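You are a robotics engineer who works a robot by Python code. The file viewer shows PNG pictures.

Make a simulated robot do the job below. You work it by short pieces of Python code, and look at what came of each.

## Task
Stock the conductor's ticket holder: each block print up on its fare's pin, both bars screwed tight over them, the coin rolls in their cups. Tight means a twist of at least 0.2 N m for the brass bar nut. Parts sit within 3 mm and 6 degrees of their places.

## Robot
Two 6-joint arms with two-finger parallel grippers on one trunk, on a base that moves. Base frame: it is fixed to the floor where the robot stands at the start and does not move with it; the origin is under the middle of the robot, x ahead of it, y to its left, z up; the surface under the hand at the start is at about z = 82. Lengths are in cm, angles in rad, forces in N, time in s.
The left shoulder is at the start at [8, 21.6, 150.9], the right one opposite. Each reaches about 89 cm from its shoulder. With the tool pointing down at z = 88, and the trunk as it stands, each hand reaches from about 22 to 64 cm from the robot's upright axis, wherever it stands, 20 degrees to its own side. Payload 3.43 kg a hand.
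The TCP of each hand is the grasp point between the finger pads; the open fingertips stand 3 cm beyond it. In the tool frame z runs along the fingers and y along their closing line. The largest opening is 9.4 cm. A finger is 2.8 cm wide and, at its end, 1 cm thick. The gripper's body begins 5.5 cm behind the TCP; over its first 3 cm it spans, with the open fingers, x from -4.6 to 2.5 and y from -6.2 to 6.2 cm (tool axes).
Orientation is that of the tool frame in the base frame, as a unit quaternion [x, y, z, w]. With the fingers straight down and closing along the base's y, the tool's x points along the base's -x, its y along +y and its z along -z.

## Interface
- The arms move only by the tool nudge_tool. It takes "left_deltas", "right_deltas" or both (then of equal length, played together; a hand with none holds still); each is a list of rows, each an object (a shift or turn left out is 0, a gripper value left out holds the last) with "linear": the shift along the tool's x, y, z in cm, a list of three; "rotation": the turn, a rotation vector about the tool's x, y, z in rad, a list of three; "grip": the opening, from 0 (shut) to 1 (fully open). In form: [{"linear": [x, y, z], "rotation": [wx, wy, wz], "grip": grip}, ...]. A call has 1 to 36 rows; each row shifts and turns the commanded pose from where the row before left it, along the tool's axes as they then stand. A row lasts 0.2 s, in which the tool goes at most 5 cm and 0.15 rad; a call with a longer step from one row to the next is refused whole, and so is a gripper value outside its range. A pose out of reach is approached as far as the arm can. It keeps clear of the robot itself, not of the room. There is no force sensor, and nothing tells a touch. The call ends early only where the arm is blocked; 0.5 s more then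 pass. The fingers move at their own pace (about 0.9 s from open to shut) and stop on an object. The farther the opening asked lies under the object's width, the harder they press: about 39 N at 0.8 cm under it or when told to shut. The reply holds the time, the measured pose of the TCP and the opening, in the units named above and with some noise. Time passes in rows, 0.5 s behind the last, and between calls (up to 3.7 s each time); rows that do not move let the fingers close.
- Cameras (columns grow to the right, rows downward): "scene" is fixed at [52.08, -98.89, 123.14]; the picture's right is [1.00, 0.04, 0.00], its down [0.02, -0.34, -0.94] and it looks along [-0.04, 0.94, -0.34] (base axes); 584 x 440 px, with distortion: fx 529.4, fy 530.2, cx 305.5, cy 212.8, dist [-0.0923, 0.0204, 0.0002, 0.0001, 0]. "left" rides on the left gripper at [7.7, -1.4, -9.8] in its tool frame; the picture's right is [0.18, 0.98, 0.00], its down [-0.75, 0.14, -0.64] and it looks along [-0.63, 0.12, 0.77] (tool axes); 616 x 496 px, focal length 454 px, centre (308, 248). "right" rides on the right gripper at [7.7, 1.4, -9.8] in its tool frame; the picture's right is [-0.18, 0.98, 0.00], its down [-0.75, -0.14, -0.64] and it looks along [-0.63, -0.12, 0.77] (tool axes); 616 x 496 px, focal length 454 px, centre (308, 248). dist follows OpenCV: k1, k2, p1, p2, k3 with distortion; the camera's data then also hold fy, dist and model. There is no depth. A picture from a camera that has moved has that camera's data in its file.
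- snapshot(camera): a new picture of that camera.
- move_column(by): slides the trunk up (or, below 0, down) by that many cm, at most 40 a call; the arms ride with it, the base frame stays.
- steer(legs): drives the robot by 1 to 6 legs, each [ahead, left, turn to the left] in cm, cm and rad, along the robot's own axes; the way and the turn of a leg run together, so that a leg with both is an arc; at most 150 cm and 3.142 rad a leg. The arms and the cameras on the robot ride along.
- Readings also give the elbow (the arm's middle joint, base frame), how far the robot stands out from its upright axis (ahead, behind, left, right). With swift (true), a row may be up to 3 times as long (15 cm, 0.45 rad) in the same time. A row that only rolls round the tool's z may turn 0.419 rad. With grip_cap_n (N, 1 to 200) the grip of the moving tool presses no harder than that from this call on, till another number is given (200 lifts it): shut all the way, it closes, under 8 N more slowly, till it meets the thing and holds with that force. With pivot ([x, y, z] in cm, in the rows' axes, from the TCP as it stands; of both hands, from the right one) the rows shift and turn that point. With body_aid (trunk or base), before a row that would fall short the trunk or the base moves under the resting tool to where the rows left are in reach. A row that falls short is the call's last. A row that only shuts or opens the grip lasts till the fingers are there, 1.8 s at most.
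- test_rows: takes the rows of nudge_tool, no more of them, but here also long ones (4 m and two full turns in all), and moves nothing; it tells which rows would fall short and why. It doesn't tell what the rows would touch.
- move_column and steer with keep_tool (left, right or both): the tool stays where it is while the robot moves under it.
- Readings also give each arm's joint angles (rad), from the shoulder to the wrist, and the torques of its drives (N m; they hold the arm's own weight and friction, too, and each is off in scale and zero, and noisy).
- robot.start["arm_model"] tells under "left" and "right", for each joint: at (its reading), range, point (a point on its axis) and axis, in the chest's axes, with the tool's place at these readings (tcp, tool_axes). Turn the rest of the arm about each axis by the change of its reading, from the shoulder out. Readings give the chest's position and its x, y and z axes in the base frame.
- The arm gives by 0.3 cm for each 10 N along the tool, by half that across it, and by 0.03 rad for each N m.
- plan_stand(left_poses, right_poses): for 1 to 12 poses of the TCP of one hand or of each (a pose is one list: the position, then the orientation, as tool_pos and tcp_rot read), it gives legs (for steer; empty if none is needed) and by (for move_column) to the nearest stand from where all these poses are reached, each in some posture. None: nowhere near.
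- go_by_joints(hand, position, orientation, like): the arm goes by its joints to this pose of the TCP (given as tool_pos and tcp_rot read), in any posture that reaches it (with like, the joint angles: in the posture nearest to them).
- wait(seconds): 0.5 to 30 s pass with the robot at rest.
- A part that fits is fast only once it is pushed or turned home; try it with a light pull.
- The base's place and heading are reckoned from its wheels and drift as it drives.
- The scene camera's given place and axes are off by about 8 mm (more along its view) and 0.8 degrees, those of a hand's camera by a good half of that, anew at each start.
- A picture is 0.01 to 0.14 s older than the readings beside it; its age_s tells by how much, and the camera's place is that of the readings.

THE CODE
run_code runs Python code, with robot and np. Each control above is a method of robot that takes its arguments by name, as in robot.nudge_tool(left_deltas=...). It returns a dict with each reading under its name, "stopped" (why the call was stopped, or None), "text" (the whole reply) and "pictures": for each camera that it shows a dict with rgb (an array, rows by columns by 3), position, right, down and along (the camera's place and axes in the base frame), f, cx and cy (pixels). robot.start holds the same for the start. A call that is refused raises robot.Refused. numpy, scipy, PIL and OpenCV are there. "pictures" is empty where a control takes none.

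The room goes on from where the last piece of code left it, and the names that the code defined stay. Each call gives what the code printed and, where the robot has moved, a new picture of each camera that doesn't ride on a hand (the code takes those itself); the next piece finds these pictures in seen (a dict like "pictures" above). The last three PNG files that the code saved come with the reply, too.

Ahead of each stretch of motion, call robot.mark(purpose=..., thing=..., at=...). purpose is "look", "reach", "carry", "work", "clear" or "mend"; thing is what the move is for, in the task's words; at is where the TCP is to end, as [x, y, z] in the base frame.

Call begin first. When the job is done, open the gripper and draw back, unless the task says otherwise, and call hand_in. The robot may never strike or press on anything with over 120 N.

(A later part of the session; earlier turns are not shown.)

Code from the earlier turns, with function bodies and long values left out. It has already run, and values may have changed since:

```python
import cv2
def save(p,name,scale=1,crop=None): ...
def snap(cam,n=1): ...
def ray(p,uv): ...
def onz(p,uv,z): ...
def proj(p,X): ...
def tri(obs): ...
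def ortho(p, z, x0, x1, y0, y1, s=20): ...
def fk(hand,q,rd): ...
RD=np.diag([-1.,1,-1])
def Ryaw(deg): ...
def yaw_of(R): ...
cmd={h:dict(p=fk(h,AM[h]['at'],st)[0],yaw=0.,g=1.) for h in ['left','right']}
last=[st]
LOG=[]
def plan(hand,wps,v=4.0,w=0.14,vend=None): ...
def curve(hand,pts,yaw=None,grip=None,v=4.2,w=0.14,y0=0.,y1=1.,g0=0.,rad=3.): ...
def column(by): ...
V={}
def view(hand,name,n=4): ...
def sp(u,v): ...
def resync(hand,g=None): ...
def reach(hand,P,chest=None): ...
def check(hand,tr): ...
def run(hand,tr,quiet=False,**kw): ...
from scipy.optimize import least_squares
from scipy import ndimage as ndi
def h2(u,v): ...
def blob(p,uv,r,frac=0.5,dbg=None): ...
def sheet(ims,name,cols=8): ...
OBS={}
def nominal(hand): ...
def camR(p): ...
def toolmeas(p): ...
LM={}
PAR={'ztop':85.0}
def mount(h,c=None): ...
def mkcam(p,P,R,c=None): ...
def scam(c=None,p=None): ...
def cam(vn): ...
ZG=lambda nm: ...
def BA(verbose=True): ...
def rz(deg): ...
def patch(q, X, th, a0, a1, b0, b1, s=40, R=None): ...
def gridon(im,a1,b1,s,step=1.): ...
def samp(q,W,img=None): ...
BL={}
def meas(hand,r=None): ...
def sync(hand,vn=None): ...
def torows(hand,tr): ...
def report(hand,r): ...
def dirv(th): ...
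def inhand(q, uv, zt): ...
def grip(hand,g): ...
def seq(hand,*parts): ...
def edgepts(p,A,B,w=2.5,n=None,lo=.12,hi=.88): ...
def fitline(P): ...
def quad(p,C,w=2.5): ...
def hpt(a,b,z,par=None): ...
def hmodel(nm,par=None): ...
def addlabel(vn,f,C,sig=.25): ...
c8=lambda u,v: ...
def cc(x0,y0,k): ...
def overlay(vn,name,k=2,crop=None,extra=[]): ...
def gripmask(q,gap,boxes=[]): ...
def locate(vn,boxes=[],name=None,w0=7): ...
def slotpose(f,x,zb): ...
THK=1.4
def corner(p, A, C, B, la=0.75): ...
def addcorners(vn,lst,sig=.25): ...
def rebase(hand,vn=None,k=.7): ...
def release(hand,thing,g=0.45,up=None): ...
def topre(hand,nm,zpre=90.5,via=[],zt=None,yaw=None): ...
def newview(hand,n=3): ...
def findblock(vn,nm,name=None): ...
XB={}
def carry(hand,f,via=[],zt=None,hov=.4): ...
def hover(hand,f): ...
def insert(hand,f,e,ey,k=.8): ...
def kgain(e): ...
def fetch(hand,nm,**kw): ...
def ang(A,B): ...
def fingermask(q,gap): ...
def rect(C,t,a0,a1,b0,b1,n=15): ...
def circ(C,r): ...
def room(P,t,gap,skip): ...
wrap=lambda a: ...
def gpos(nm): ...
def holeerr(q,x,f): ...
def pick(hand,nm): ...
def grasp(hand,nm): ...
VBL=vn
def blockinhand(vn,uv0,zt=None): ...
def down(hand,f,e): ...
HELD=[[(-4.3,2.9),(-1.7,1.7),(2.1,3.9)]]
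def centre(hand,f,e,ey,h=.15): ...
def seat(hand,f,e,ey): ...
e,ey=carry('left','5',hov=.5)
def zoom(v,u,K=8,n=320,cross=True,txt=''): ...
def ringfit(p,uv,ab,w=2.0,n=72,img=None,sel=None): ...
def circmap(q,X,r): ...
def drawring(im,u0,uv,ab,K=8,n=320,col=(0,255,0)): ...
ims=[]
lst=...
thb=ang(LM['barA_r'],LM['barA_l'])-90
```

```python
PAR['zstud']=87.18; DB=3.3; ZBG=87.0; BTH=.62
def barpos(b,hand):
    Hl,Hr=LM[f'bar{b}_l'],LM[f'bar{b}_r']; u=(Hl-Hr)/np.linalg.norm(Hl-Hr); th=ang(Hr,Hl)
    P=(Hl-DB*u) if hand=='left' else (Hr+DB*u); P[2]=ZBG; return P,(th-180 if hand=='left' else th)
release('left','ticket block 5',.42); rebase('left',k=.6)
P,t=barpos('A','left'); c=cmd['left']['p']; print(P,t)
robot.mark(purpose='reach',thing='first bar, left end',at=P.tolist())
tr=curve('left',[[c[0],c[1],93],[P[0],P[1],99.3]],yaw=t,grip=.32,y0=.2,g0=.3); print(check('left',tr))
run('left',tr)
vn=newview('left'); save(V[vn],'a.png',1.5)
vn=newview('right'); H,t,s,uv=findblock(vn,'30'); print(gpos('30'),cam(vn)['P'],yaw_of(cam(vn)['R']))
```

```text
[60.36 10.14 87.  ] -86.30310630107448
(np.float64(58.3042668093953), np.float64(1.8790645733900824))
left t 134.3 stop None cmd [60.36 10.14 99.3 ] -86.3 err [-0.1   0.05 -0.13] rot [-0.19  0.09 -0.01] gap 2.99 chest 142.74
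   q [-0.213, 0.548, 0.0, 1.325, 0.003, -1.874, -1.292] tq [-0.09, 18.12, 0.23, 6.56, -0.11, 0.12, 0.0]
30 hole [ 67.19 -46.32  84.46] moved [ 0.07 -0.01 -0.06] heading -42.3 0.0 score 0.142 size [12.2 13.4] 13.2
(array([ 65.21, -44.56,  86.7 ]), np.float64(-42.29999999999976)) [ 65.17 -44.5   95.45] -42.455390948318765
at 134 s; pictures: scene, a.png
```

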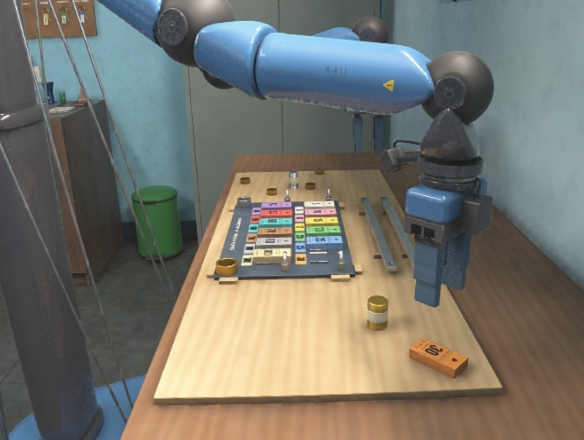

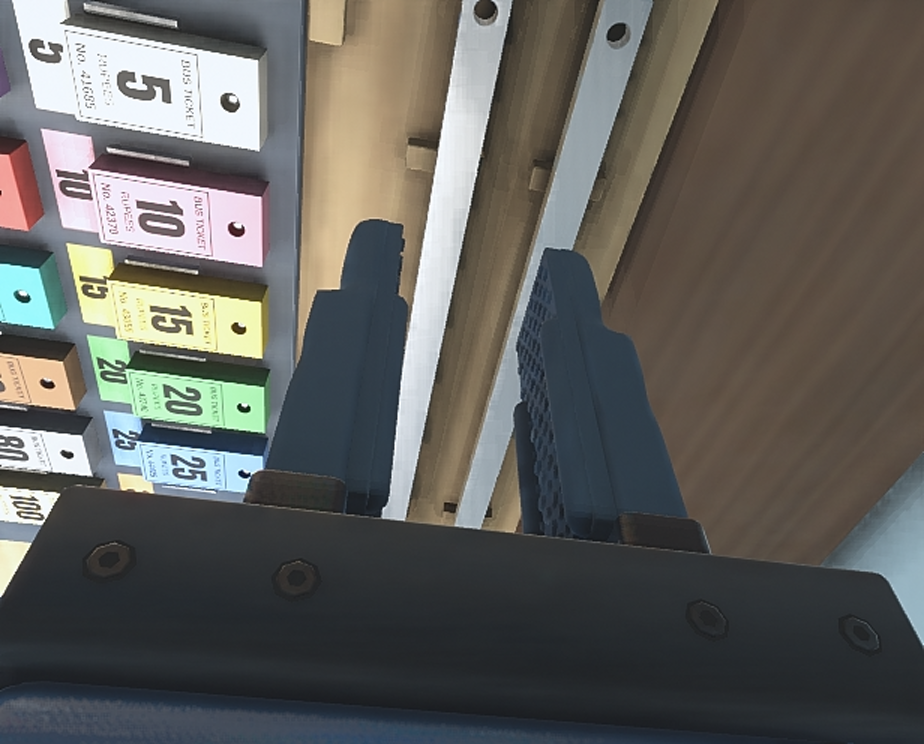

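```python
BL['30']=(H,t)
robot.mark(purpose='reach',thing='ticket block 30',at=gpos('30')[0].tolist())
column(-8.75)
grasp('right','30')
vn=newview('left'); save(V[vn],'a.png',1.5); VLA=vn
```

```text
left t 135.9 stop None cmd [60.36 10.14 90.55] -86.3 err [-0.12  0.08  0.09] rot [-0.2   0.05  0.26] gap 2.99 chest 134.06
   q [-0.213, 0.548, 0.0, 1.33, 0.003, -1.878, -1.288] tq [-0.15, 17.92, 0.23, 5.99, -0.05, 0.12, -0.03]
right t 135.9 stop None cmd [ 65.2  -44.55  86.75] -42.9 err [-0.18  0.07 -0.  ] rot [ 0.05 -0.05  0.42] gap 4.57 chest 134.06
   q [0.382, 0.876, 0.0, 0.609, 0.0, -1.484, 0.36] tq [1.93, 24.57, 1.89, 6.05, -0.13, 0.08, 0.13]
30 hole [ 67.11 -46.33  84.46] moved [-0.08 -0.01  0.  ] heading -42.1 0.2 score 0.144 size [14.5 20.3] 17.5
in hand [ 2.75  0.03 -2.28] 0.4
gap 3.08
held [ 2.72  0.   -2.24  0.21  0.08  0.03] 54 0.004
at 137 s; pictures: scene, g.png, a.png
```

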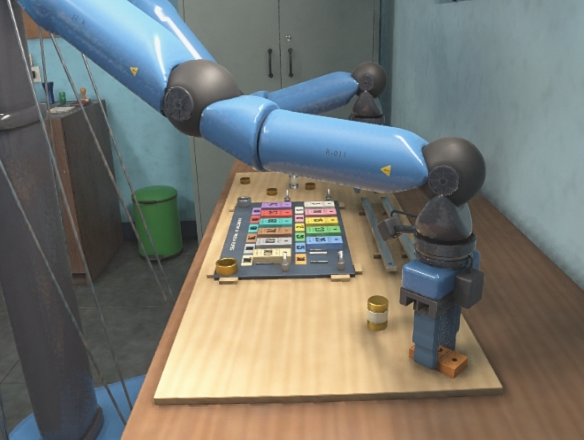

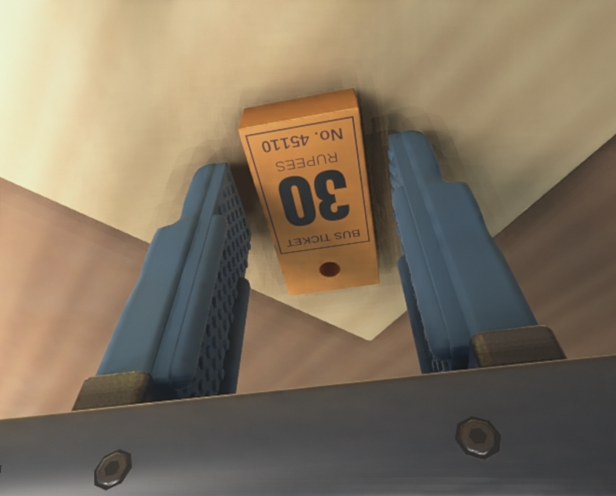

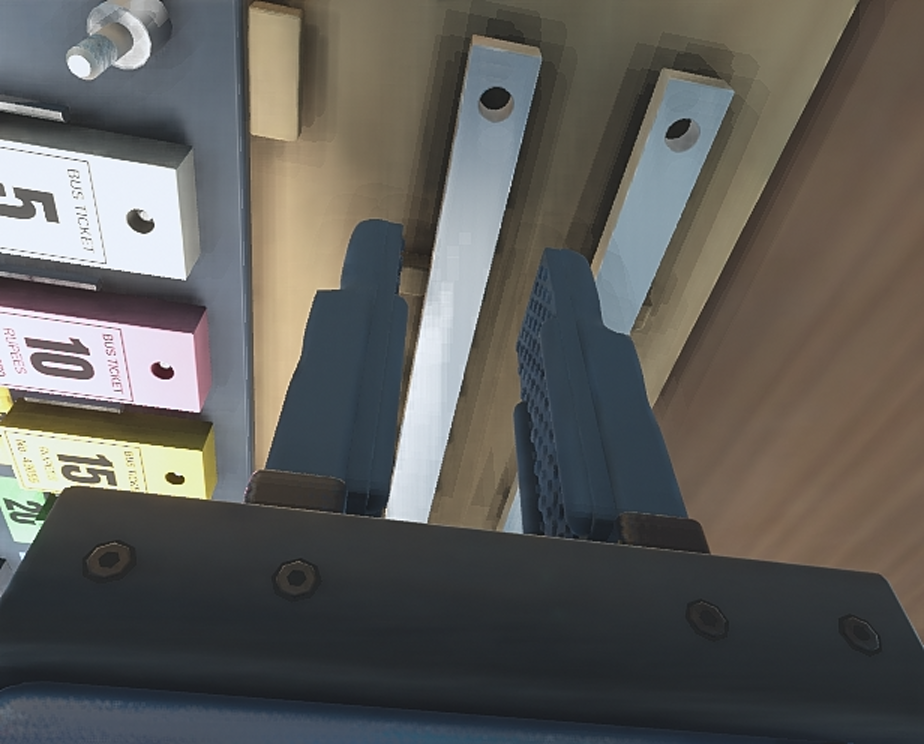

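```python
robot.mark(purpose='carry',thing='ticket block 30',at=slotpose('30',XB['right'][0],PAR['zpl'])[0].tolist())
column(5)
c=cmd['right']['p']
e,ey=carry('right','30',zt=92.2,via=[[62.5,-39,93.2],[54,-22,93.2]],hov=.5)
ok=seat('right','30',e,ey)
```

```text
left t 137.9 stop None cmd [60.36 10.14 95.55] -86.3 err [-0.06  0.04 -0.02] rot [-0.19  0.07  0.26] gap 2.99 chest 139.17
   q [-0.213, 0.548, 0.0, 1.328, 0.003, -1.876, -1.288] tq [0.02, 18.78, 0.26, 6.58, -0.05, -0.05, 0.0]
right t 137.9 stop None cmd [ 65.2  -44.55  91.75] -42.9 err [-0.07  0.02 -0.08] rot [0.08 0.04 0.42] gap 3.07 chest 139.17
   q [0.382, 0.878, 0.0, 0.604, 0.0, -1.482, 0.36] tq [2.28, 23.44, 1.59, 6.51, -0.06, -0.12, 0.21]
right t 140.4 stop None cmd [ 51.15 -16.39  89.22] 3.44 err [-0.18 -0.17 -0.27] rot [-0.18 -0.    0.18] gap 3.07 chest 139.17
   q [-0.119, 0.222, 0.0, 1.623, -0.003, -1.843, 0.054] tq [2.14, 14.39, 1.64, 6.34, -0.06, 0.0, 0.1]
R73 edge pts 89 {'30': 53, '25': 31, '20': 5} med err 0.06 out 0 shift [-0.01  0.03 -0.05] [0.03 0.01 0.01]
held [ 2.73 -0.   -2.25  0.15 -0.04 -0.1 ] 50 hole-pin [-0.19 -0.14  0.15] 0.07
R74 edge pts 88 {'30': 52, '25': 30, '20': 6} med err 0.04 out 0 shift [ 0.    0.08 -0.08] [-0.    0.    0.04]
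held [ 2.73 -0.   -2.25  0.15 -0.07 -0.04] 49 hole-pin [-0.16 -0.03  0.26] 0.08
R75 edge pts 80 {'30': 48, '25': 27, '20': 5} med err 0.05 out 0 shift [ 0.05  0.   -0.06] [ 0.01 -0.    0.01]
held [ 2.73 -0.   -2.25  0.14 -0.08 -0.11] 51 hole-pin [0.02 0.07 0.1 ] 0.03
R76 edge pts 79 {'30': 42, '25': 33, '20': 4} med err 0.04 out 0 shift [ 0.03  0.05 -0.15] [-0.01 -0.01  0.04]
held [ 2.74 -0.   -2.24  0.14 -0.22 -0.02] 51 hole-pin [-0.02 -0.01 -1.06] 0.05
SEATED
at 142 s; pictures: scene, h.png
```

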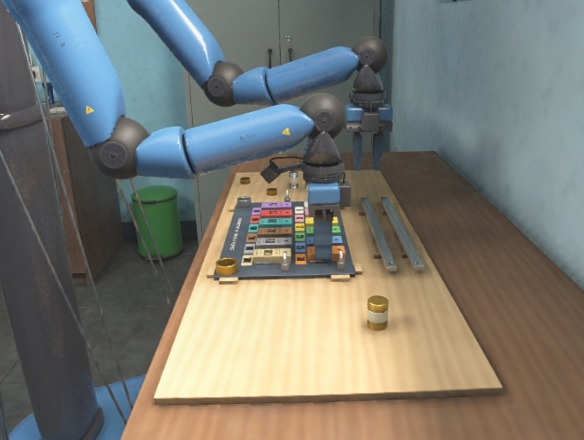

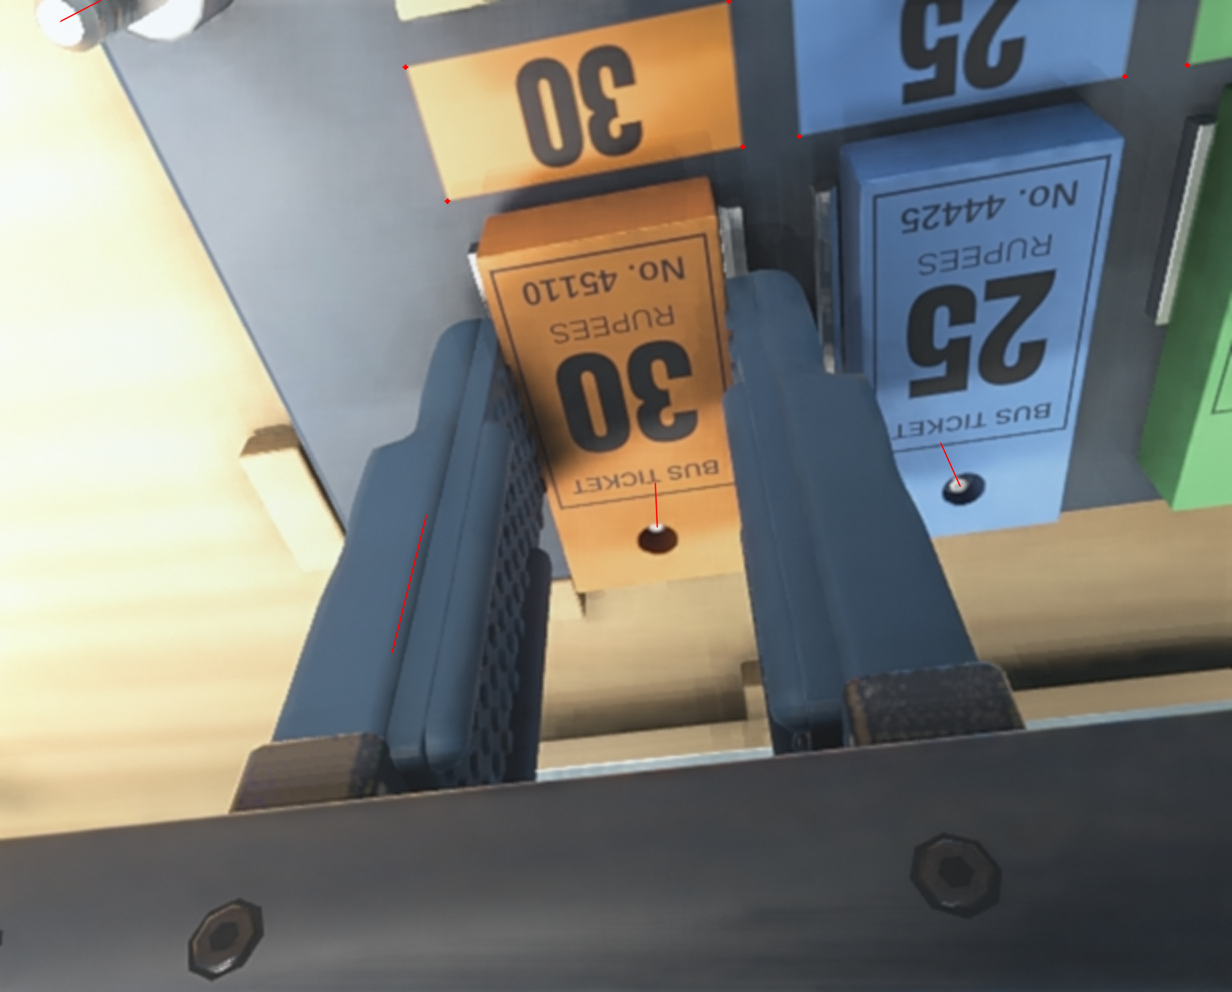

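```python
def stretch(tr,c,n):
    """resample a path (starting at command c) to n rows"""
    P=np.array([np.r_[c['p'],c['yaw']]]+[np.r_[t[0],t[1]] for t in tr]); s=np.arange(1,n+1)*len(tr)/n; out=[]
    for x in s:
        v=np.array([np.interp(x,np.arange(len(P)),P[:,j]) for j in range(4)]); out.append((v[:3],v[3],tr[max(0,int(np.ceil(x-1e-6))-1)][2]))
    return out
def run2(trL,trR,quiet=False,**kw):
    n=max(len(trL),len(trR)); T={'left':trL if len(trL)==n else stretch(trL,cmd['left'],n),'right':trR if len(trR)==n else stretch(trR,cmd['right'],n)}
    for h in T:
        D,w=check(h,T[h])
        if D>68.0 or w>2.0: raise RuntimeError(f'reach {h} {D} {w}')
    for i in range(0,n,36):
        rows={h+'_deltas':torows(h,T[h][i:i+36]) for h in T}
        tx=robot.test_rows(**rows)['text']
        if not tx.startswith('every row is in reach'): print(tx); raise RuntimeError('short')
        r=robot.nudge_tool(**rows,**kw); last[0]=r
        for h in T:
            t=T[h][i:i+36][-1]; cmd[h]=dict(p=t[0].copy(),yaw=t[1],g=t[2]); LOG.append((h,dict(cmd[h]),{k:v for k,v in r.items() if k!='pictures'}))
        if r['stopped'] or 'out of reach' in r['text']: print(r['text']); raise RuntimeError('stopped')
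    if not quiet:
        for h in T: report(h,r)
    return r
def barhole(vn,X,z=None):
    q=cam(vn); z=X[2] if z is None else z; ab=circmap(q,np.r_[X[:2],z],.415); u0=proj(q,np.r_[X[:2],z]); best=None
    for du in [(0,0),(3,0),(-3,0),(0,3),(0,-3),(6,0),(-6,0),(0,6),(0,-6)]:
        uv,sc,er=ringfit(V[vn],u0+du,ab,w=3.5); s=er+abs(sc-1)*4
        if best is None or s<best[0]: best=(s,uv,sc,er)
    s,uv,sc,er=best; return onz(q,uv,z),uv,sc,er,drawring(zoom(vn,u0,5),u0,uv,ab*sc,5)
release('right','ticket block 30',.42); rebase('right',k=.6); rebase('left',k=.6)
PL,tL=barpos('A','left'); PR,tR=barpos('A','right'); c=cmd['right']['p']
robot.mark(purpose='reach',thing='first bar, both ends',at=PR.tolist())
run2(curve('left',[PL+[0,0,2.3]],yaw=tL),curve('right',[[c[0],c[1],92.3],[PR[0],PR[1],92.3],PR+[0,0,2.3]],yaw=tR,grip=.32,y0=.2,y1=.95,g0=.35,rad=2))
ims=[]
for h in ('left','right'):
    vn=newview(h); X,uv,sc,er,im=barhole(vn,LM['barA_'+h[0]]); ims.append(im); print(vn,X,X-LM['barA_'+h[0]],sc,er,cam(vn)['P']); save(V[vn],h+'.png',1.5)
sheet(ims,'a.png',2)
```

```text
left t 146.6 stop None cmd [60.36 10.14 89.3 ] -86.3 err [-0.   -0.01  0.11] rot [-0.2   0.05  0.22] gap 2.99 chest 139.0
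   q [-0.213, 0.534, 0.0, 1.159, 0.003, -1.693, -1.29] tq [0.26, 17.5, 0.17, 6.56, -0.01, 0.01, -0.01]
right t 146.6 stop None cmd [ 62.1  -16.82  89.3 ] 93.7 err [-0.06  0.19 -0.21] rot [-0.04 -0.07  0.39] gap 3.0 chest 139.0
   q [-0.093, 0.56, 0.0, 1.107, -0.002, -1.665, -1.55] tq [2.25, 20.46, 1.81, 6.27, -0.13, 0.01, 0.1]
L77 [60.09 13.36 84.65] [-0.05 -0.08  0.  ] 0.9753184974696936 0.16379128450189598 [60.32 10.17 89.48]
R78 [ 62.25 -20.17  84.62] [-0.06 -0.05  0.  ] 0.9930631913831212 0.08323132383966735 [ 62.08 -16.59  89.09]
at 147 s; pictures: scene, left.png, right.png, a.png
```

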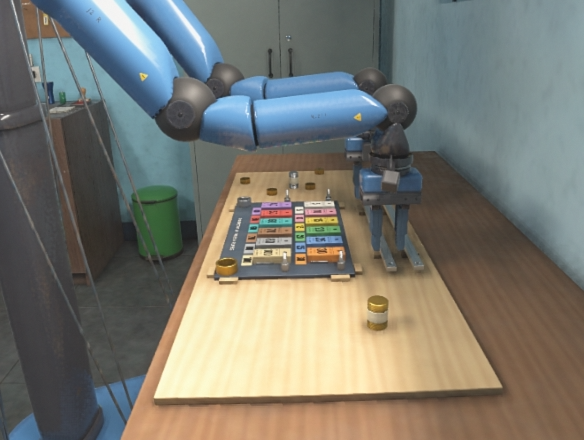

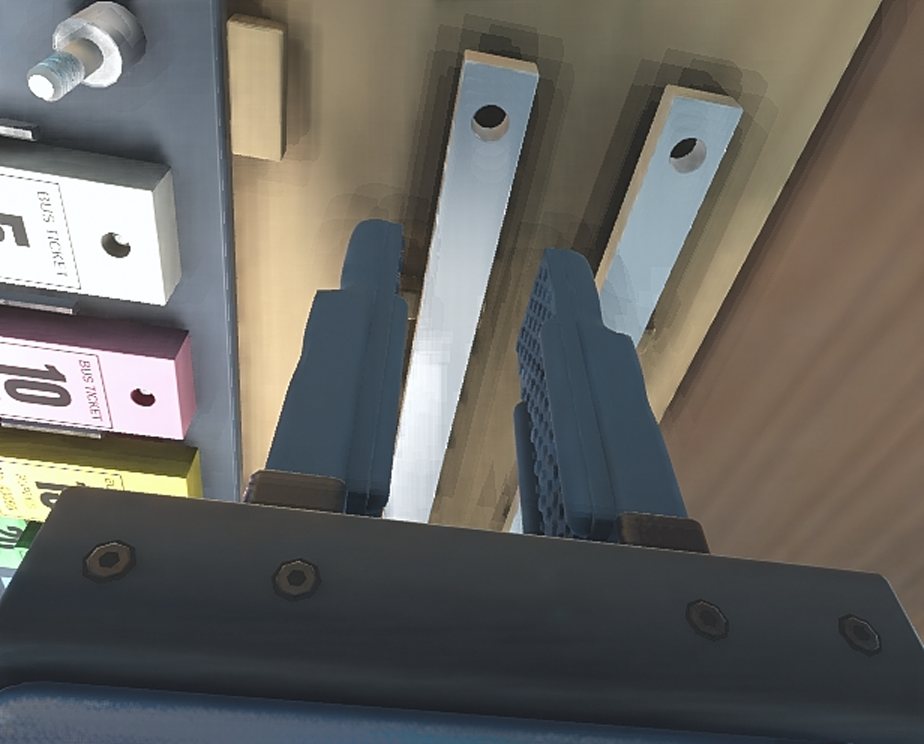

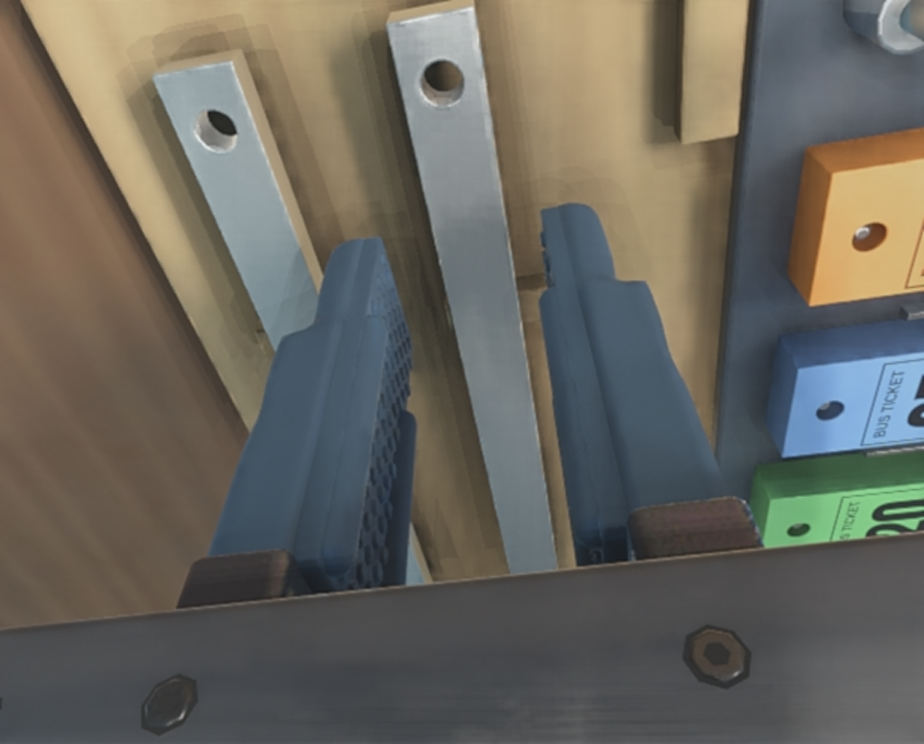

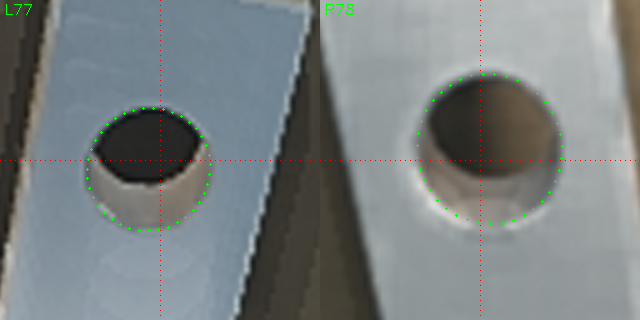

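```python
def barinhand(vn,X0):
    """bar end in the level TCP frame from its hole and long edges; X0: guess of the hole"""
    p=V[vn]; q=mkcam(p,np.zeros(3),RD); X0=np.array(X0,float); u0=proj(q,X0); ab=circmap(q,X0,.412); best=None
    for du in [(0,0),(4,0),(-4,0),(0,4),(0,-4),(8,0),(-8,0),(0,8),(0,-8)]:
        uv,sc,er=ringfit(p,u0+du,ab,w=3.5); s=er+abs(sc-1)*4
        if best is None or s<best[0]: best=(s,uv,sc,er)
    s,uv,sc,er=best; H=onz(q,uv,X0[2]); W=[]
    for sg in (1,-1):
        A,B=proj(q,[H+[-.9,.8*sg,0],H+[1.3,.8*sg,0]]); pts,st=edgepts(p,A,B,3.,n=20); W.append(np.median(onz(q,pts,X0[2])[:,1]))
    w=W[0]-W[1]; dep=q['position'][2]-X0[2]
    return H,uv,dict(sc=round(sc,3),er=round(er,2),w=round(w,3),mid=round((W[0]+W[1])/2,3),z_from_w=round(q['position'][2]-dep*1.6/w,2)),drawring(zoom(q,u0,4),u0,uv,ab*sc,4)
for h,v in (('left','L77'),('right','R78')): rebase(h,v,.9)
run2(curve('left',[PL+[-.03,0,0]],v=2),curve('right',[PR+[-.03,-.15,0]],v=2))
ims=[]; VB={}
for h in ('left','right'):
    vn=newview(h); VB[h]=vn; q=cam(vn); x=rz(-yaw_of(q['R']))@(LM['barA_'+h[0]]-q['P']); H,uv,d,im=barinhand(vn,x); ims.append(im); print(vn,x,H,d); save(V[vn],h+'.png',1.5)
sheet(ims,'a.png',2)
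```

```text
left t 147.6 stop None cmd [60.33 10.14 87.  ] -86.3 err [ 0.01 -0.12 -0.25] rot [-0.19  0.12  0.23] gap 2.99 chest 139.0
   q [-0.215, 0.536, 0.0, 1.073, 0.003, -1.611, -1.288] tq [0.04, 17.72, 0.18, 6.45, -0.04, 0.04, -0.02]
right t 147.6 stop None cmd [ 62.07 -16.97  87.  ] 93.7 err [-0.13 -0.05  0.23] rot [-0.05 -0.03  0.3 ] gap 3.0 chest 139.0
   q [-0.086, 0.557, 0.0, 1.051, -0.002, -1.607, -1.555] tq [2.19, 19.55, 1.28, 6.13, -0.22, 0.02, 0.13]
L79 [-3.38  0.06 -2.14] [-3.32  0.03 -2.14] {'sc': np.float64(0.965), 'er': np.float64(0.21), 'w': np.float64(1.649), 'mid': np.float64(0.007), 'z_from_w': np.float64(-1.78)}
R80 [-3.13 -0.15 -2.56] [-3.08 -0.11 -2.56] {'sc': np.float64(1.001), 'er': np.float64(0.11), 'w': np.float64(1.627), 'mid': np.float64(-0.064), 'z_from_w': np.float64(-2.37)}
at 148 s; pictures: scene, left.png, right.png, a.png
```

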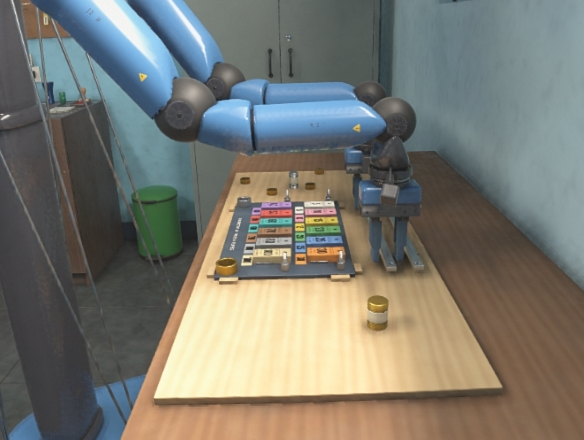

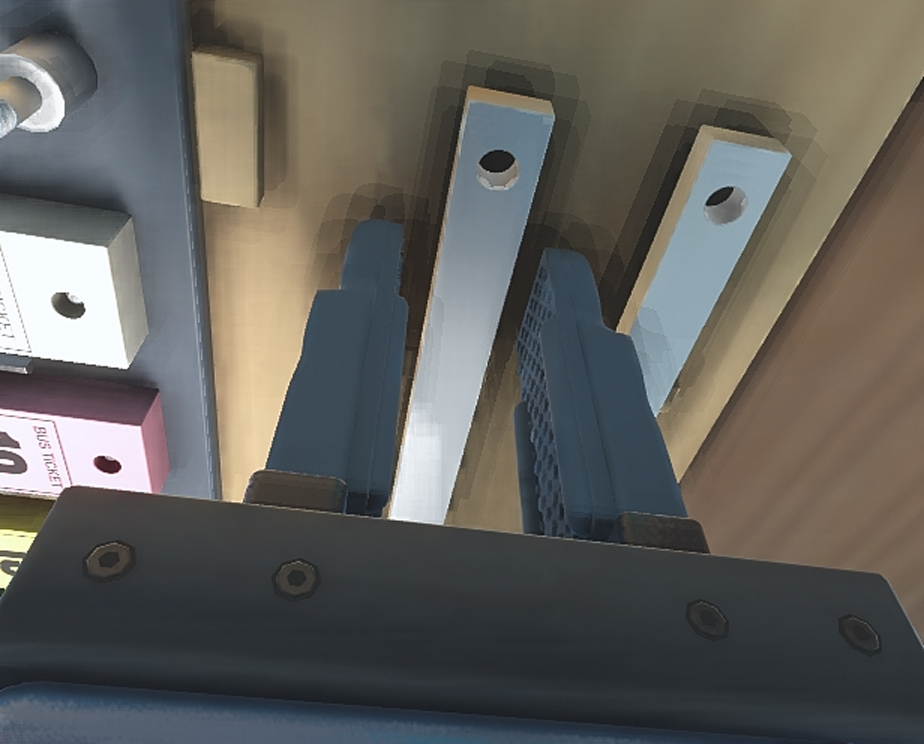

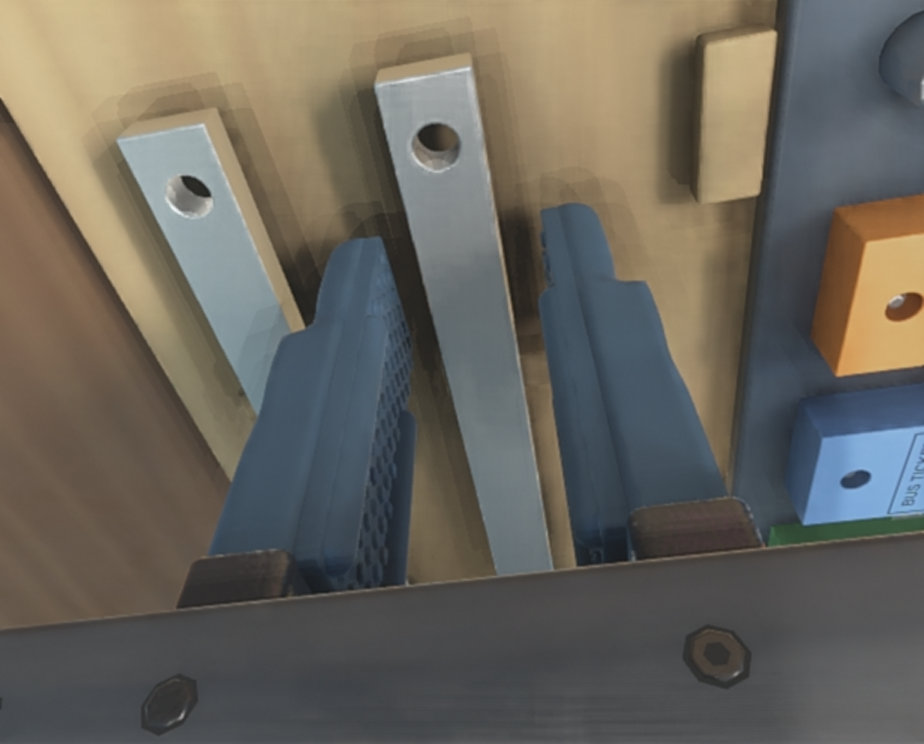

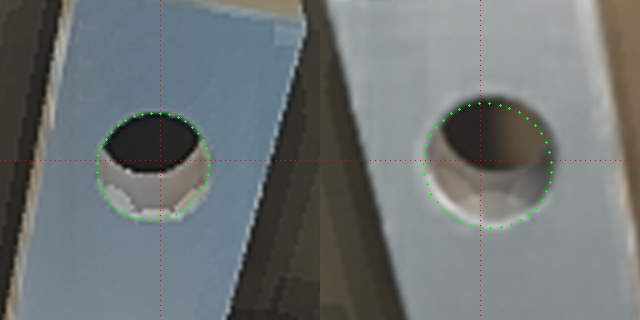

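```python
def shift(h,d,g=None,yaw=0): c=cmd[h]; return [(c['p']+np.array(d,float),c['yaw']+yaw,c['g'] if g is None else g)]
run2(seq('left',lambda:shift('left',[0,0,.15]),lambda:grip('left',.32),lambda:grip('left',.08)),seq('right',lambda:shift('right',[.05,0,-.15]),lambda:grip('right',.32),lambda:grip('right',.08)))
ims=[]; XBAR={}
for h in ('left','right'):
    vn=newview(h); VB[h]=vn; q=cam(vn); x=rz(-yaw_of(q['R']))@(LM['barA_'+h[0]]-q['P']); x[1]=0; H,uv,d,im=barinhand(vn,x); ims.append(im); print(vn,x,H,d); XBAR[h]=H
    ims.append(cv2.resize(gridon(patch(mkcam(V[vn],np.zeros(3),RD),H,0,-2,2,-2,2,80),2,2,80,.4),(320,320)))
sheet(ims,'a.png',4)
```

```text
left t 149.1 stop None cmd [60.33 10.14 87.15] -86.3 err [ 0.04 -0.13 -0.31] rot [-0.16  0.13 -0.32] gap 1.56 chest 139.0
   q [-0.215, 0.538, 0.0, 1.075, 0.003, -1.614, -1.297] tq [0.17, 18.72, 0.33, 6.25, -0.07, 0.12, -0.07]
right t 149.1 stop None cmd [ 62.12 -16.97  86.85] 93.7 err [-0.01 -0.1   0.15] rot [-0.09 -0.1   0.2 ] gap 1.51 chest 139.0
   q [-0.084, 0.559, 0.0, 1.042, -0.002, -1.599, -1.555] tq [2.21, 20.02, 1.71, 6.17, -0.18, -0.09, 0.11]
L81 [-3.36  0.   -2.26] [-3.33 -0.03 -2.26] {'sc': np.float64(0.96), 'er': np.float64(0.19), 'w': np.float64(1.641), 'mid': np.float64(-0.045), 'z_from_w': np.float64(-1.95)}
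R82 [-3.04  0.   -2.36] [-3.04  0.02 -2.36] {'sc': np.float64(0.981), 'er': np.float64(0.09), 'w': np.float64(1.624), 'mid': np.float64(0.017), 'z_from_w': np.float64(-2.19)}
at 149 s; pictures: scene, a.png
```

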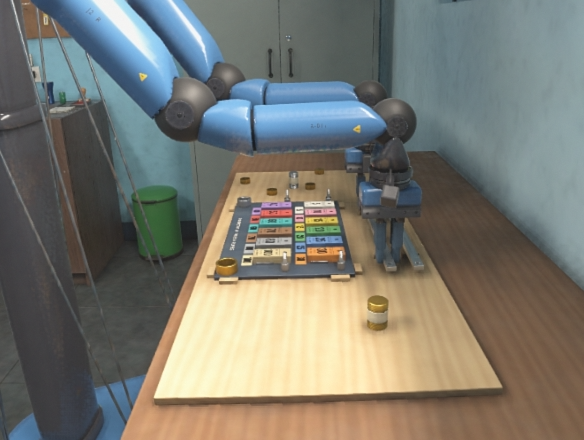

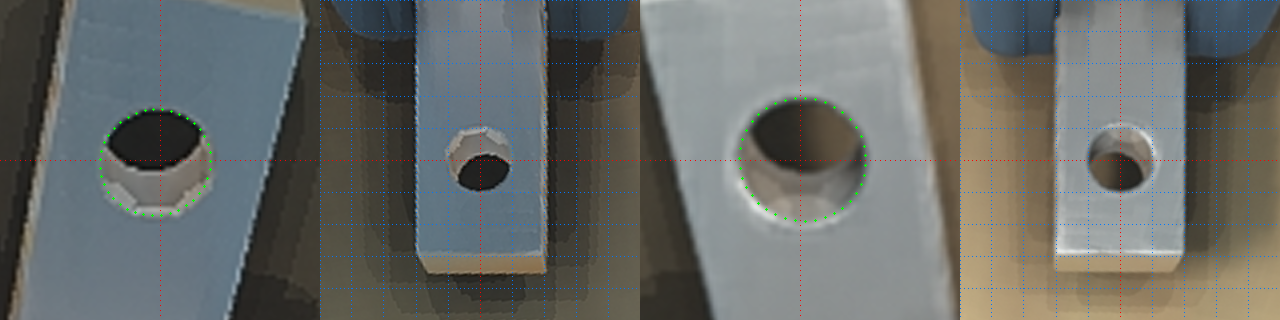

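```python
BTH=.72; XBAR['left']=np.array([-3.30,-.03,-2.26]); XBAR['right']=np.array([-3.0,.02,-2.36])
HB=[[(-30,4.7),(-.9,.9),(2.1,3.1)]]; HB=[[(-8,4.7),(-.9,.9),(2.1,3.1)]]
UB=dirv(PAR['hth']+90); AB=dirv(PAR['hth'])
def barerr(row,name='h.png'):
    E={}; ims=[]
    for h in ('left','right'):
        vn=newview(h); VB[h]=vn; q=locate(vn,HB); T=hmodel(f'T{row}{h[0]}'); Rw=q['R']@RD; Hb=q['P']+Rw@(XBAR[h]-[0,0,BTH]); E[h]=Hb-T
        print('  ',h,'hole-stud: across %.2f along %.2f up %.2f'%(E[h]@AB,E[h]@UB,E[h][2]),'pose-cmd',q['P']-cmd[h]['p'])
        Ht=q['P']+Rw@XBAR[h]; u=proj(q,Ht)+[0,-18]; a=zoom(q,u,5,600,cross=False)
        for X,r,col in [(T,.2,(255,0,0)),(Ht,.42,(0,255,0)),(np.r_[T[:2],85.17],.65,(255,255,0))]: drawring(a,u,proj(q,X),circmap(q,X,r),5,600,col=col)
        ims.append(a)
    sheet(ims,name,2); return E
def barcarry(b,row,hov=.5):
    D={h:hmodel(f'T{row}{h[0]}')+[0,0,BTH+hov]-LM[f'bar{b}_{h[0]}'] for h in ('left','right')}; m=np.mean([D[h]@UB for h in D]); T={}
    for h in D:
        d=D[h]+(m-D[h]@UB)*UB; c=cmd[h]['p']; T[h]=curve(h,[c+[0,0,d[2]+1.0],c+d+[0,0,1.0],c+d],rad=2,v=3.5); print(h,d)
    robot.mark(purpose='carry',thing='bar, onto its two studs',at=(T['right'][-1][0]-[0,0,hov+1.9]).tolist())
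    run2(T['left'],T['right'])
barcarry('A',0)
E=barerr(0); save(V[VB['left']],'left.png',1.5); save(V[VB['right']],'right.png',1.5)
```

```text
left [-17.35  -0.98   3.75]
right [-17.37  -0.99   3.78]
left t 151.2 stop None cmd [42.99  9.16 90.9 ] -86.3 err [-0.08  0.2  -0.15] rot [-0.29  0.11 -0.28] gap 1.56 chest 139.0
   q [-0.333, 0.066, 0.0, 1.881, 0.005, -1.946, -1.176] tq [1.82, 9.91, 0.07, 6.21, -0.88, -0.29, -0.07]
right t 151.2 stop None cmd [ 44.75 -17.96  90.63] 93.7 err [-0.16  0.06  0.19] rot [-0.04 -0.05 -0.01] gap 1.51 chest 139.0
   q [-0.101, 0.058, 0.0, 1.892, -0.002, -1.948, -1.534] tq [3.38, 11.08, 1.77, 5.99, -0.95, -0.32, -0.07]
L83 edge pts 147 {'15': 3, '40': 47, '5': 21, '10': 1, '60': 28, '50': 47} med err 0.09 out 1 shift [ 0.04 -0.    0.04] [ 0.07 -0.02 -0.03]
   left hole-stud: across -0.06 along 0.21 up 0.66 pose-cmd [-0.02  0.22 -0.07]
R84 edge pts 172 {'80': 48, '15': 14, '20': 16, '70': 30, '30': 19, '60': 2, '100': 43} med err 0.06 out 1 shift [-0.02  0.01 -0.02] [ 0.03 -0.01 -0.01]
   right hole-stud: across -0.18 along 0.26 up 0.55 pose-cmd [-0.18  0.1   0.18]
at 151 s; pictures: scene, h.png, left.png, right.png
```

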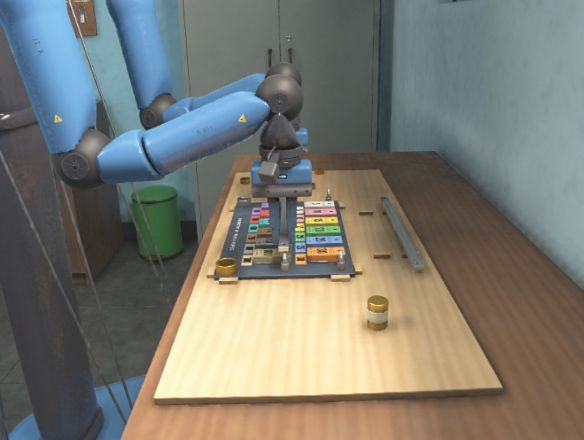

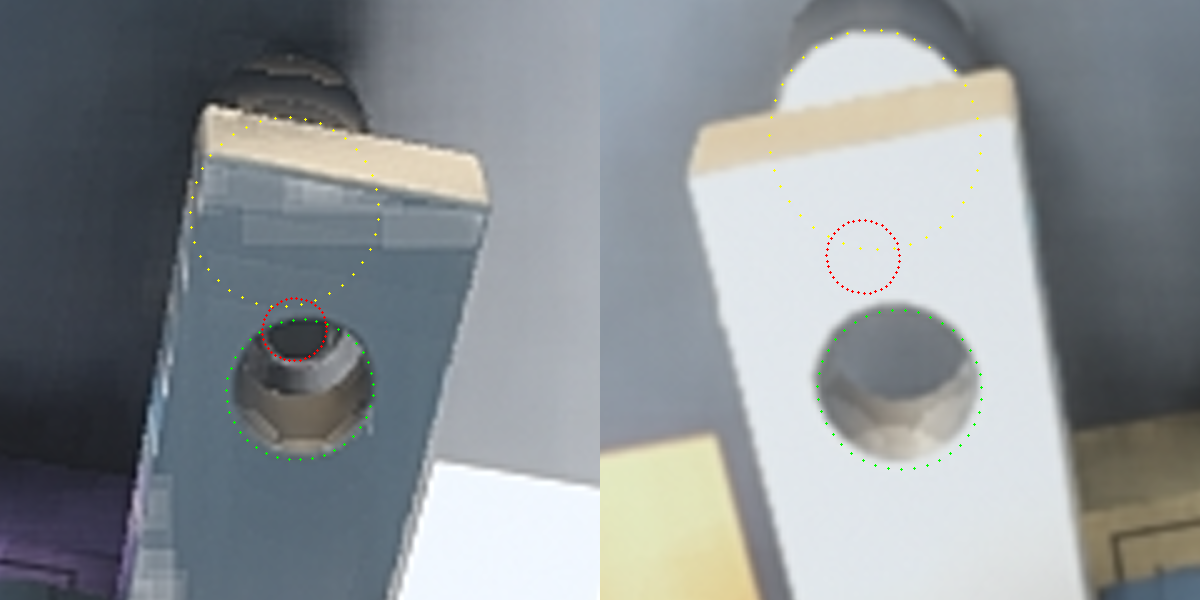

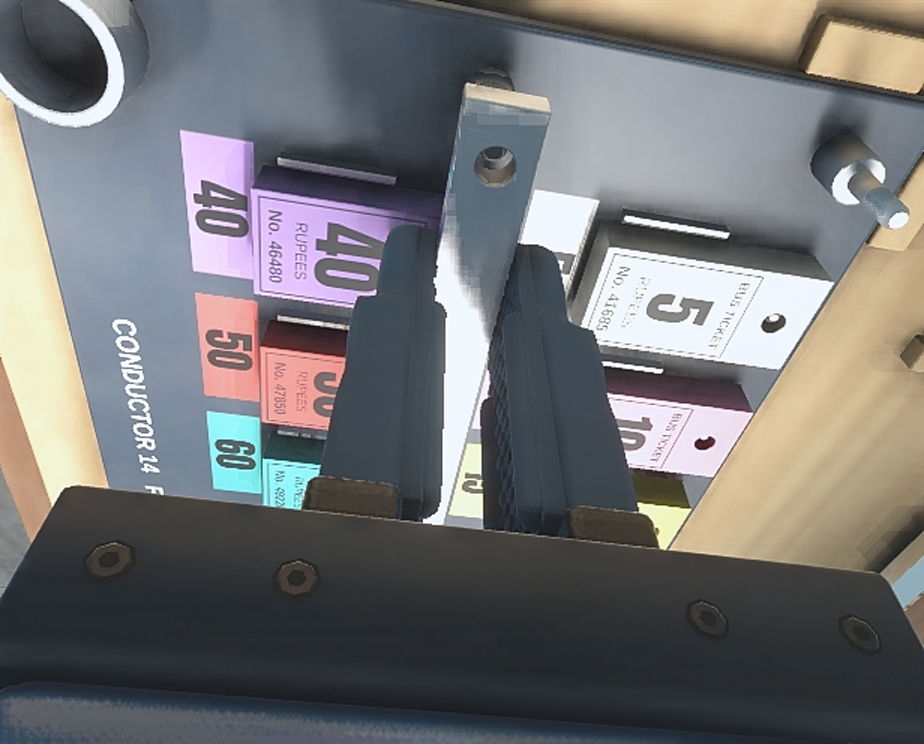

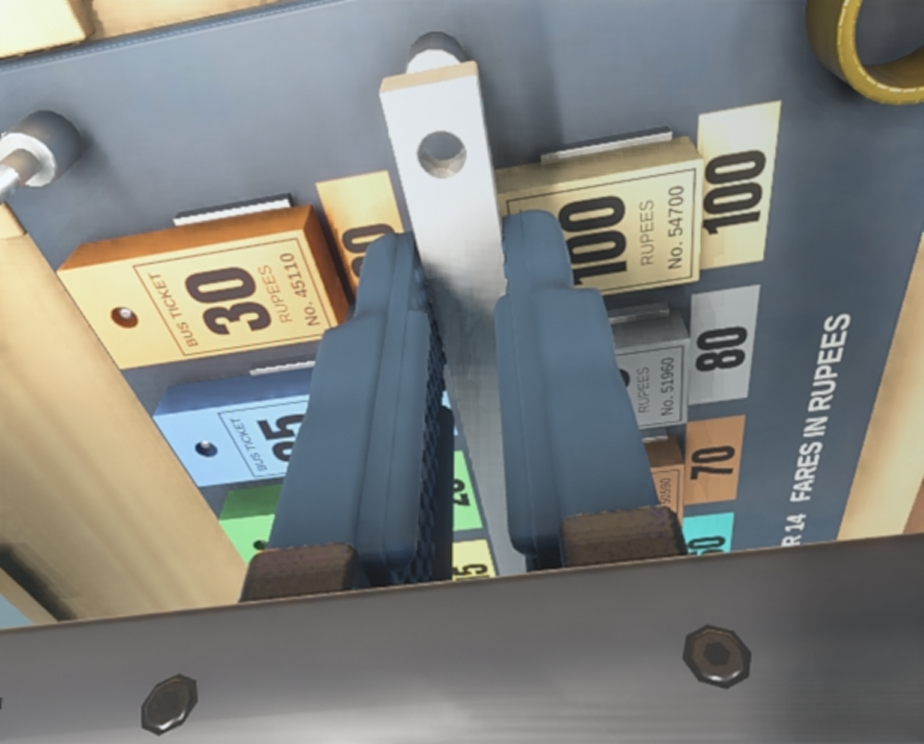

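```python
XBAR['right']=np.array([-3.03,.01,-2.36])
def dead(x,d=.06): return np.sign(x)*max(abs(x)-d,abs(x)*.5)
def barcentre(E,h0=.17):
    al=dead(np.mean([E[h]@UB for h in E])); T={}
    for h in E: T[h]=plan(h,[(cmd[h]['p']-al*UB-dead(E[h]@AB)*AB-[0,0,max(0,E[h][2]-h0)],None,None,.3)])
    run2(T['left'],T['right'],quiet=True)
barcentre(E); E=barerr(0)
```

```text
L85 edge pts 145 {'15': 3, '40': 46, '5': 22, '10': 1, '60': 26, '50': 47} med err 0.1 out 0 shift [ 0.01  0.06 -0.03] [0.08 0.04 0.  ]
   left hole-stud: across -0.12 along -0.03 up 0.23 pose-cmd [-0.1   0.16  0.  ]
R86 edge pts 175 {'80': 47, '15': 12, '20': 24, '70': 29, '30': 19, '60': 1, '100': 43} med err 0.05 out 0 shift [-0.    0.01  0.  ] [ 0.07 -0.01  0.01]
   right hole-stud: across -0.10 along -0.00 up 0.19 pose-cmd [-0.24  0.04  0.2 ]
at 152 s; pictures: scene, h.png
```

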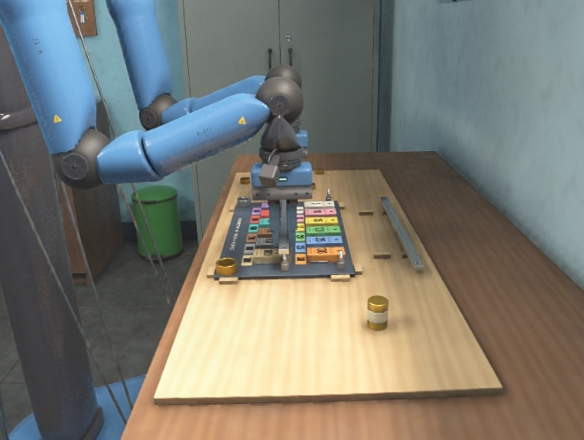

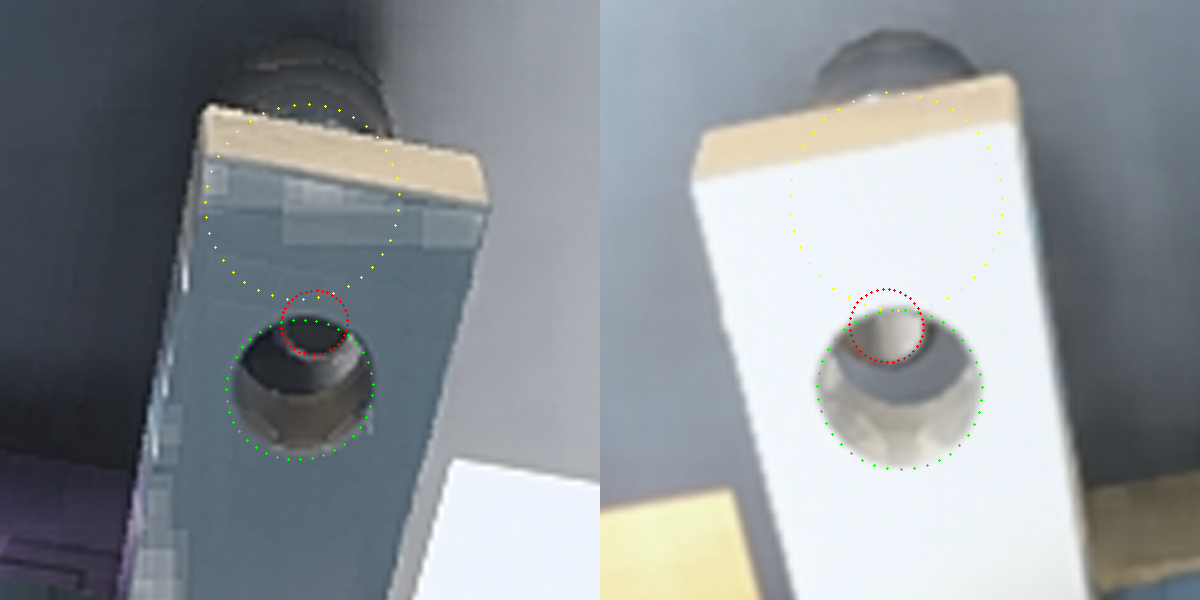

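```python
T={h:plan(h,[(cmd[h]['p']+d*AB-[0,0,.04],None,None,.3),(cmd[h]['p']+d*AB-[0,0,.75],None,None,.25)]) for h,d in (('left',.1),('right',.08))}
run2(T['left'],T['right']); E=barerr(0)
```

```text
left t 153.3 stop None cmd [43.13  8.99 89.66] -86.3 err [ 0.06  0.07 -0.04] rot [-0.25  0.06 -0.11] gap 1.56 chest 139.01
   q [-0.34, 0.066, 0.0, 1.843, 0.005, -1.908, -1.166] tq [0.07, 8.9, 0.1, 6.29, -0.3, -0.01, -0.01]
right t 153.3 stop None cmd [ 44.96 -18.12  89.5 ] 93.7 err [-0.12  0.02  0.15] rot [ 0.02 -0.11  0.2 ] gap 1.51 chest 139.01
   q [-0.093, 0.058, 0.0, 1.854, 0.0, -1.911, -1.546] tq [2.6, 11.16, 2.07, 6.63, -0.42, -0.04, 0.05]
L87 edge pts 144 {'15': 5, '40': 48, '5': 21, '10': 3, '60': 20, '50': 47} med err 0.09 out 2 shift [-0.02  0.07  0.03] [0.11 0.02 0.01]
   left hole-stud: across 0.11 along -0.10 up -0.49 pose-cmd [0.03 0.09 0.03]
R88 edge pts 163 {'80': 52, '20': 18, '70': 32, '25': 2, '30': 16, '100': 43} med err 0.06 out 5 shift [ 0.02 -0.05  0.02] [-0.01  0.07 -0.04]
   right hole-stud: across 0.11 along -0.08 up -0.61 pose-cmd [-0.1  -0.04  0.15]
at 153 s; pictures: scene, h.png
```

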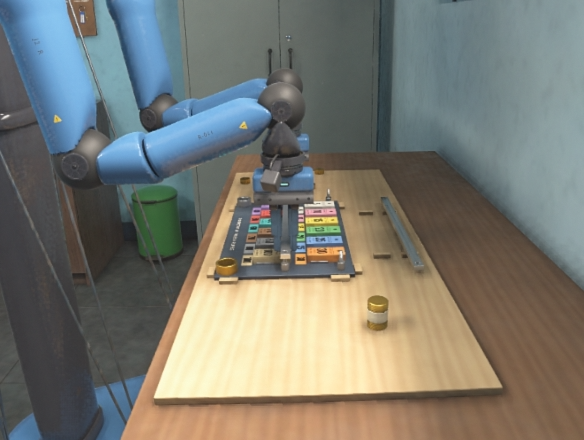

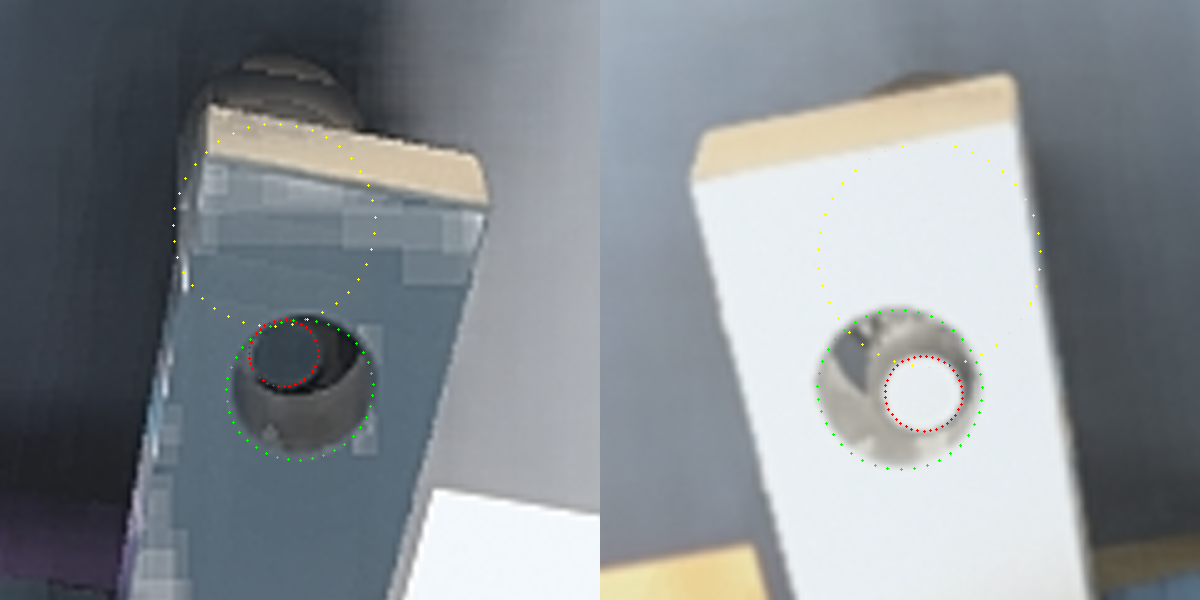

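```python
ZSEAT=PAR['zpl']+THK-PAR['zstud']
def barseat(E,stop):
    al=np.mean([E[h]@UB for h in E])*.3
    T={h:plan(h,[(cmd[h]['p']-al*UB-.3*(E[h]@AB)*AB-[0,0,E[h][2]-ZSEAT-stop[h]],None,None,.4)]) for h in E}
    run2(T['left'],T['right'])
barseat(E,dict(left=.06,right=.12)); E=barerr(0); print(ZSEAT)
```

```text
left t 154.4 stop None cmd [43.09  9.02 88.31] -86.3 err [ 0.05 -0.07 -0.05] rot [-0.3   0.   -0.28] gap 1.56 chest 139.02
   q [-0.342, 0.059, 0.0, 1.81, 0.005, -1.868, -1.169] tq [-0.11, 8.93, 0.31, 5.07, -0.21, 0.26, 0.0]
right t 154.4 stop None cmd [ 44.93 -18.09  88.34] 93.7 err [-0.24 -0.17  0.15] rot [-0.16 -0.05 -0.11] gap 1.51 chest 139.02
   q [-0.093, 0.047, 0.0, 1.827, -0.003, -1.873, -1.543] tq [2.2, 10.44, 1.67, 6.57, -0.31, -0.21, -0.05]
L89 edge pts 118 {'40': 47, '50': 47, '10': 6, '5': 18} med err 0.11 out 0 shift [0.01 0.09 0.07] [0.06 0.06 0.02]
   left hole-stud: across 0.07 along -0.10 up -1.77 pose-cmd [0.02 0.06 0.09]
R90 edge pts 141 {'80': 51, '20': 12, '70': 24, '25': 3, '30': 8, '100': 43} med err 0.05 out 4 shift [ 0.05  0.07 -0.  ] [-0.   -0.01  0.04]
   right hole-stud: across -0.05 along -0.08 up -1.78 pose-cmd [-0.22 -0.06  0.13]
-1.8923843272619791
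at 154 s; pictures: scene, h.png
```

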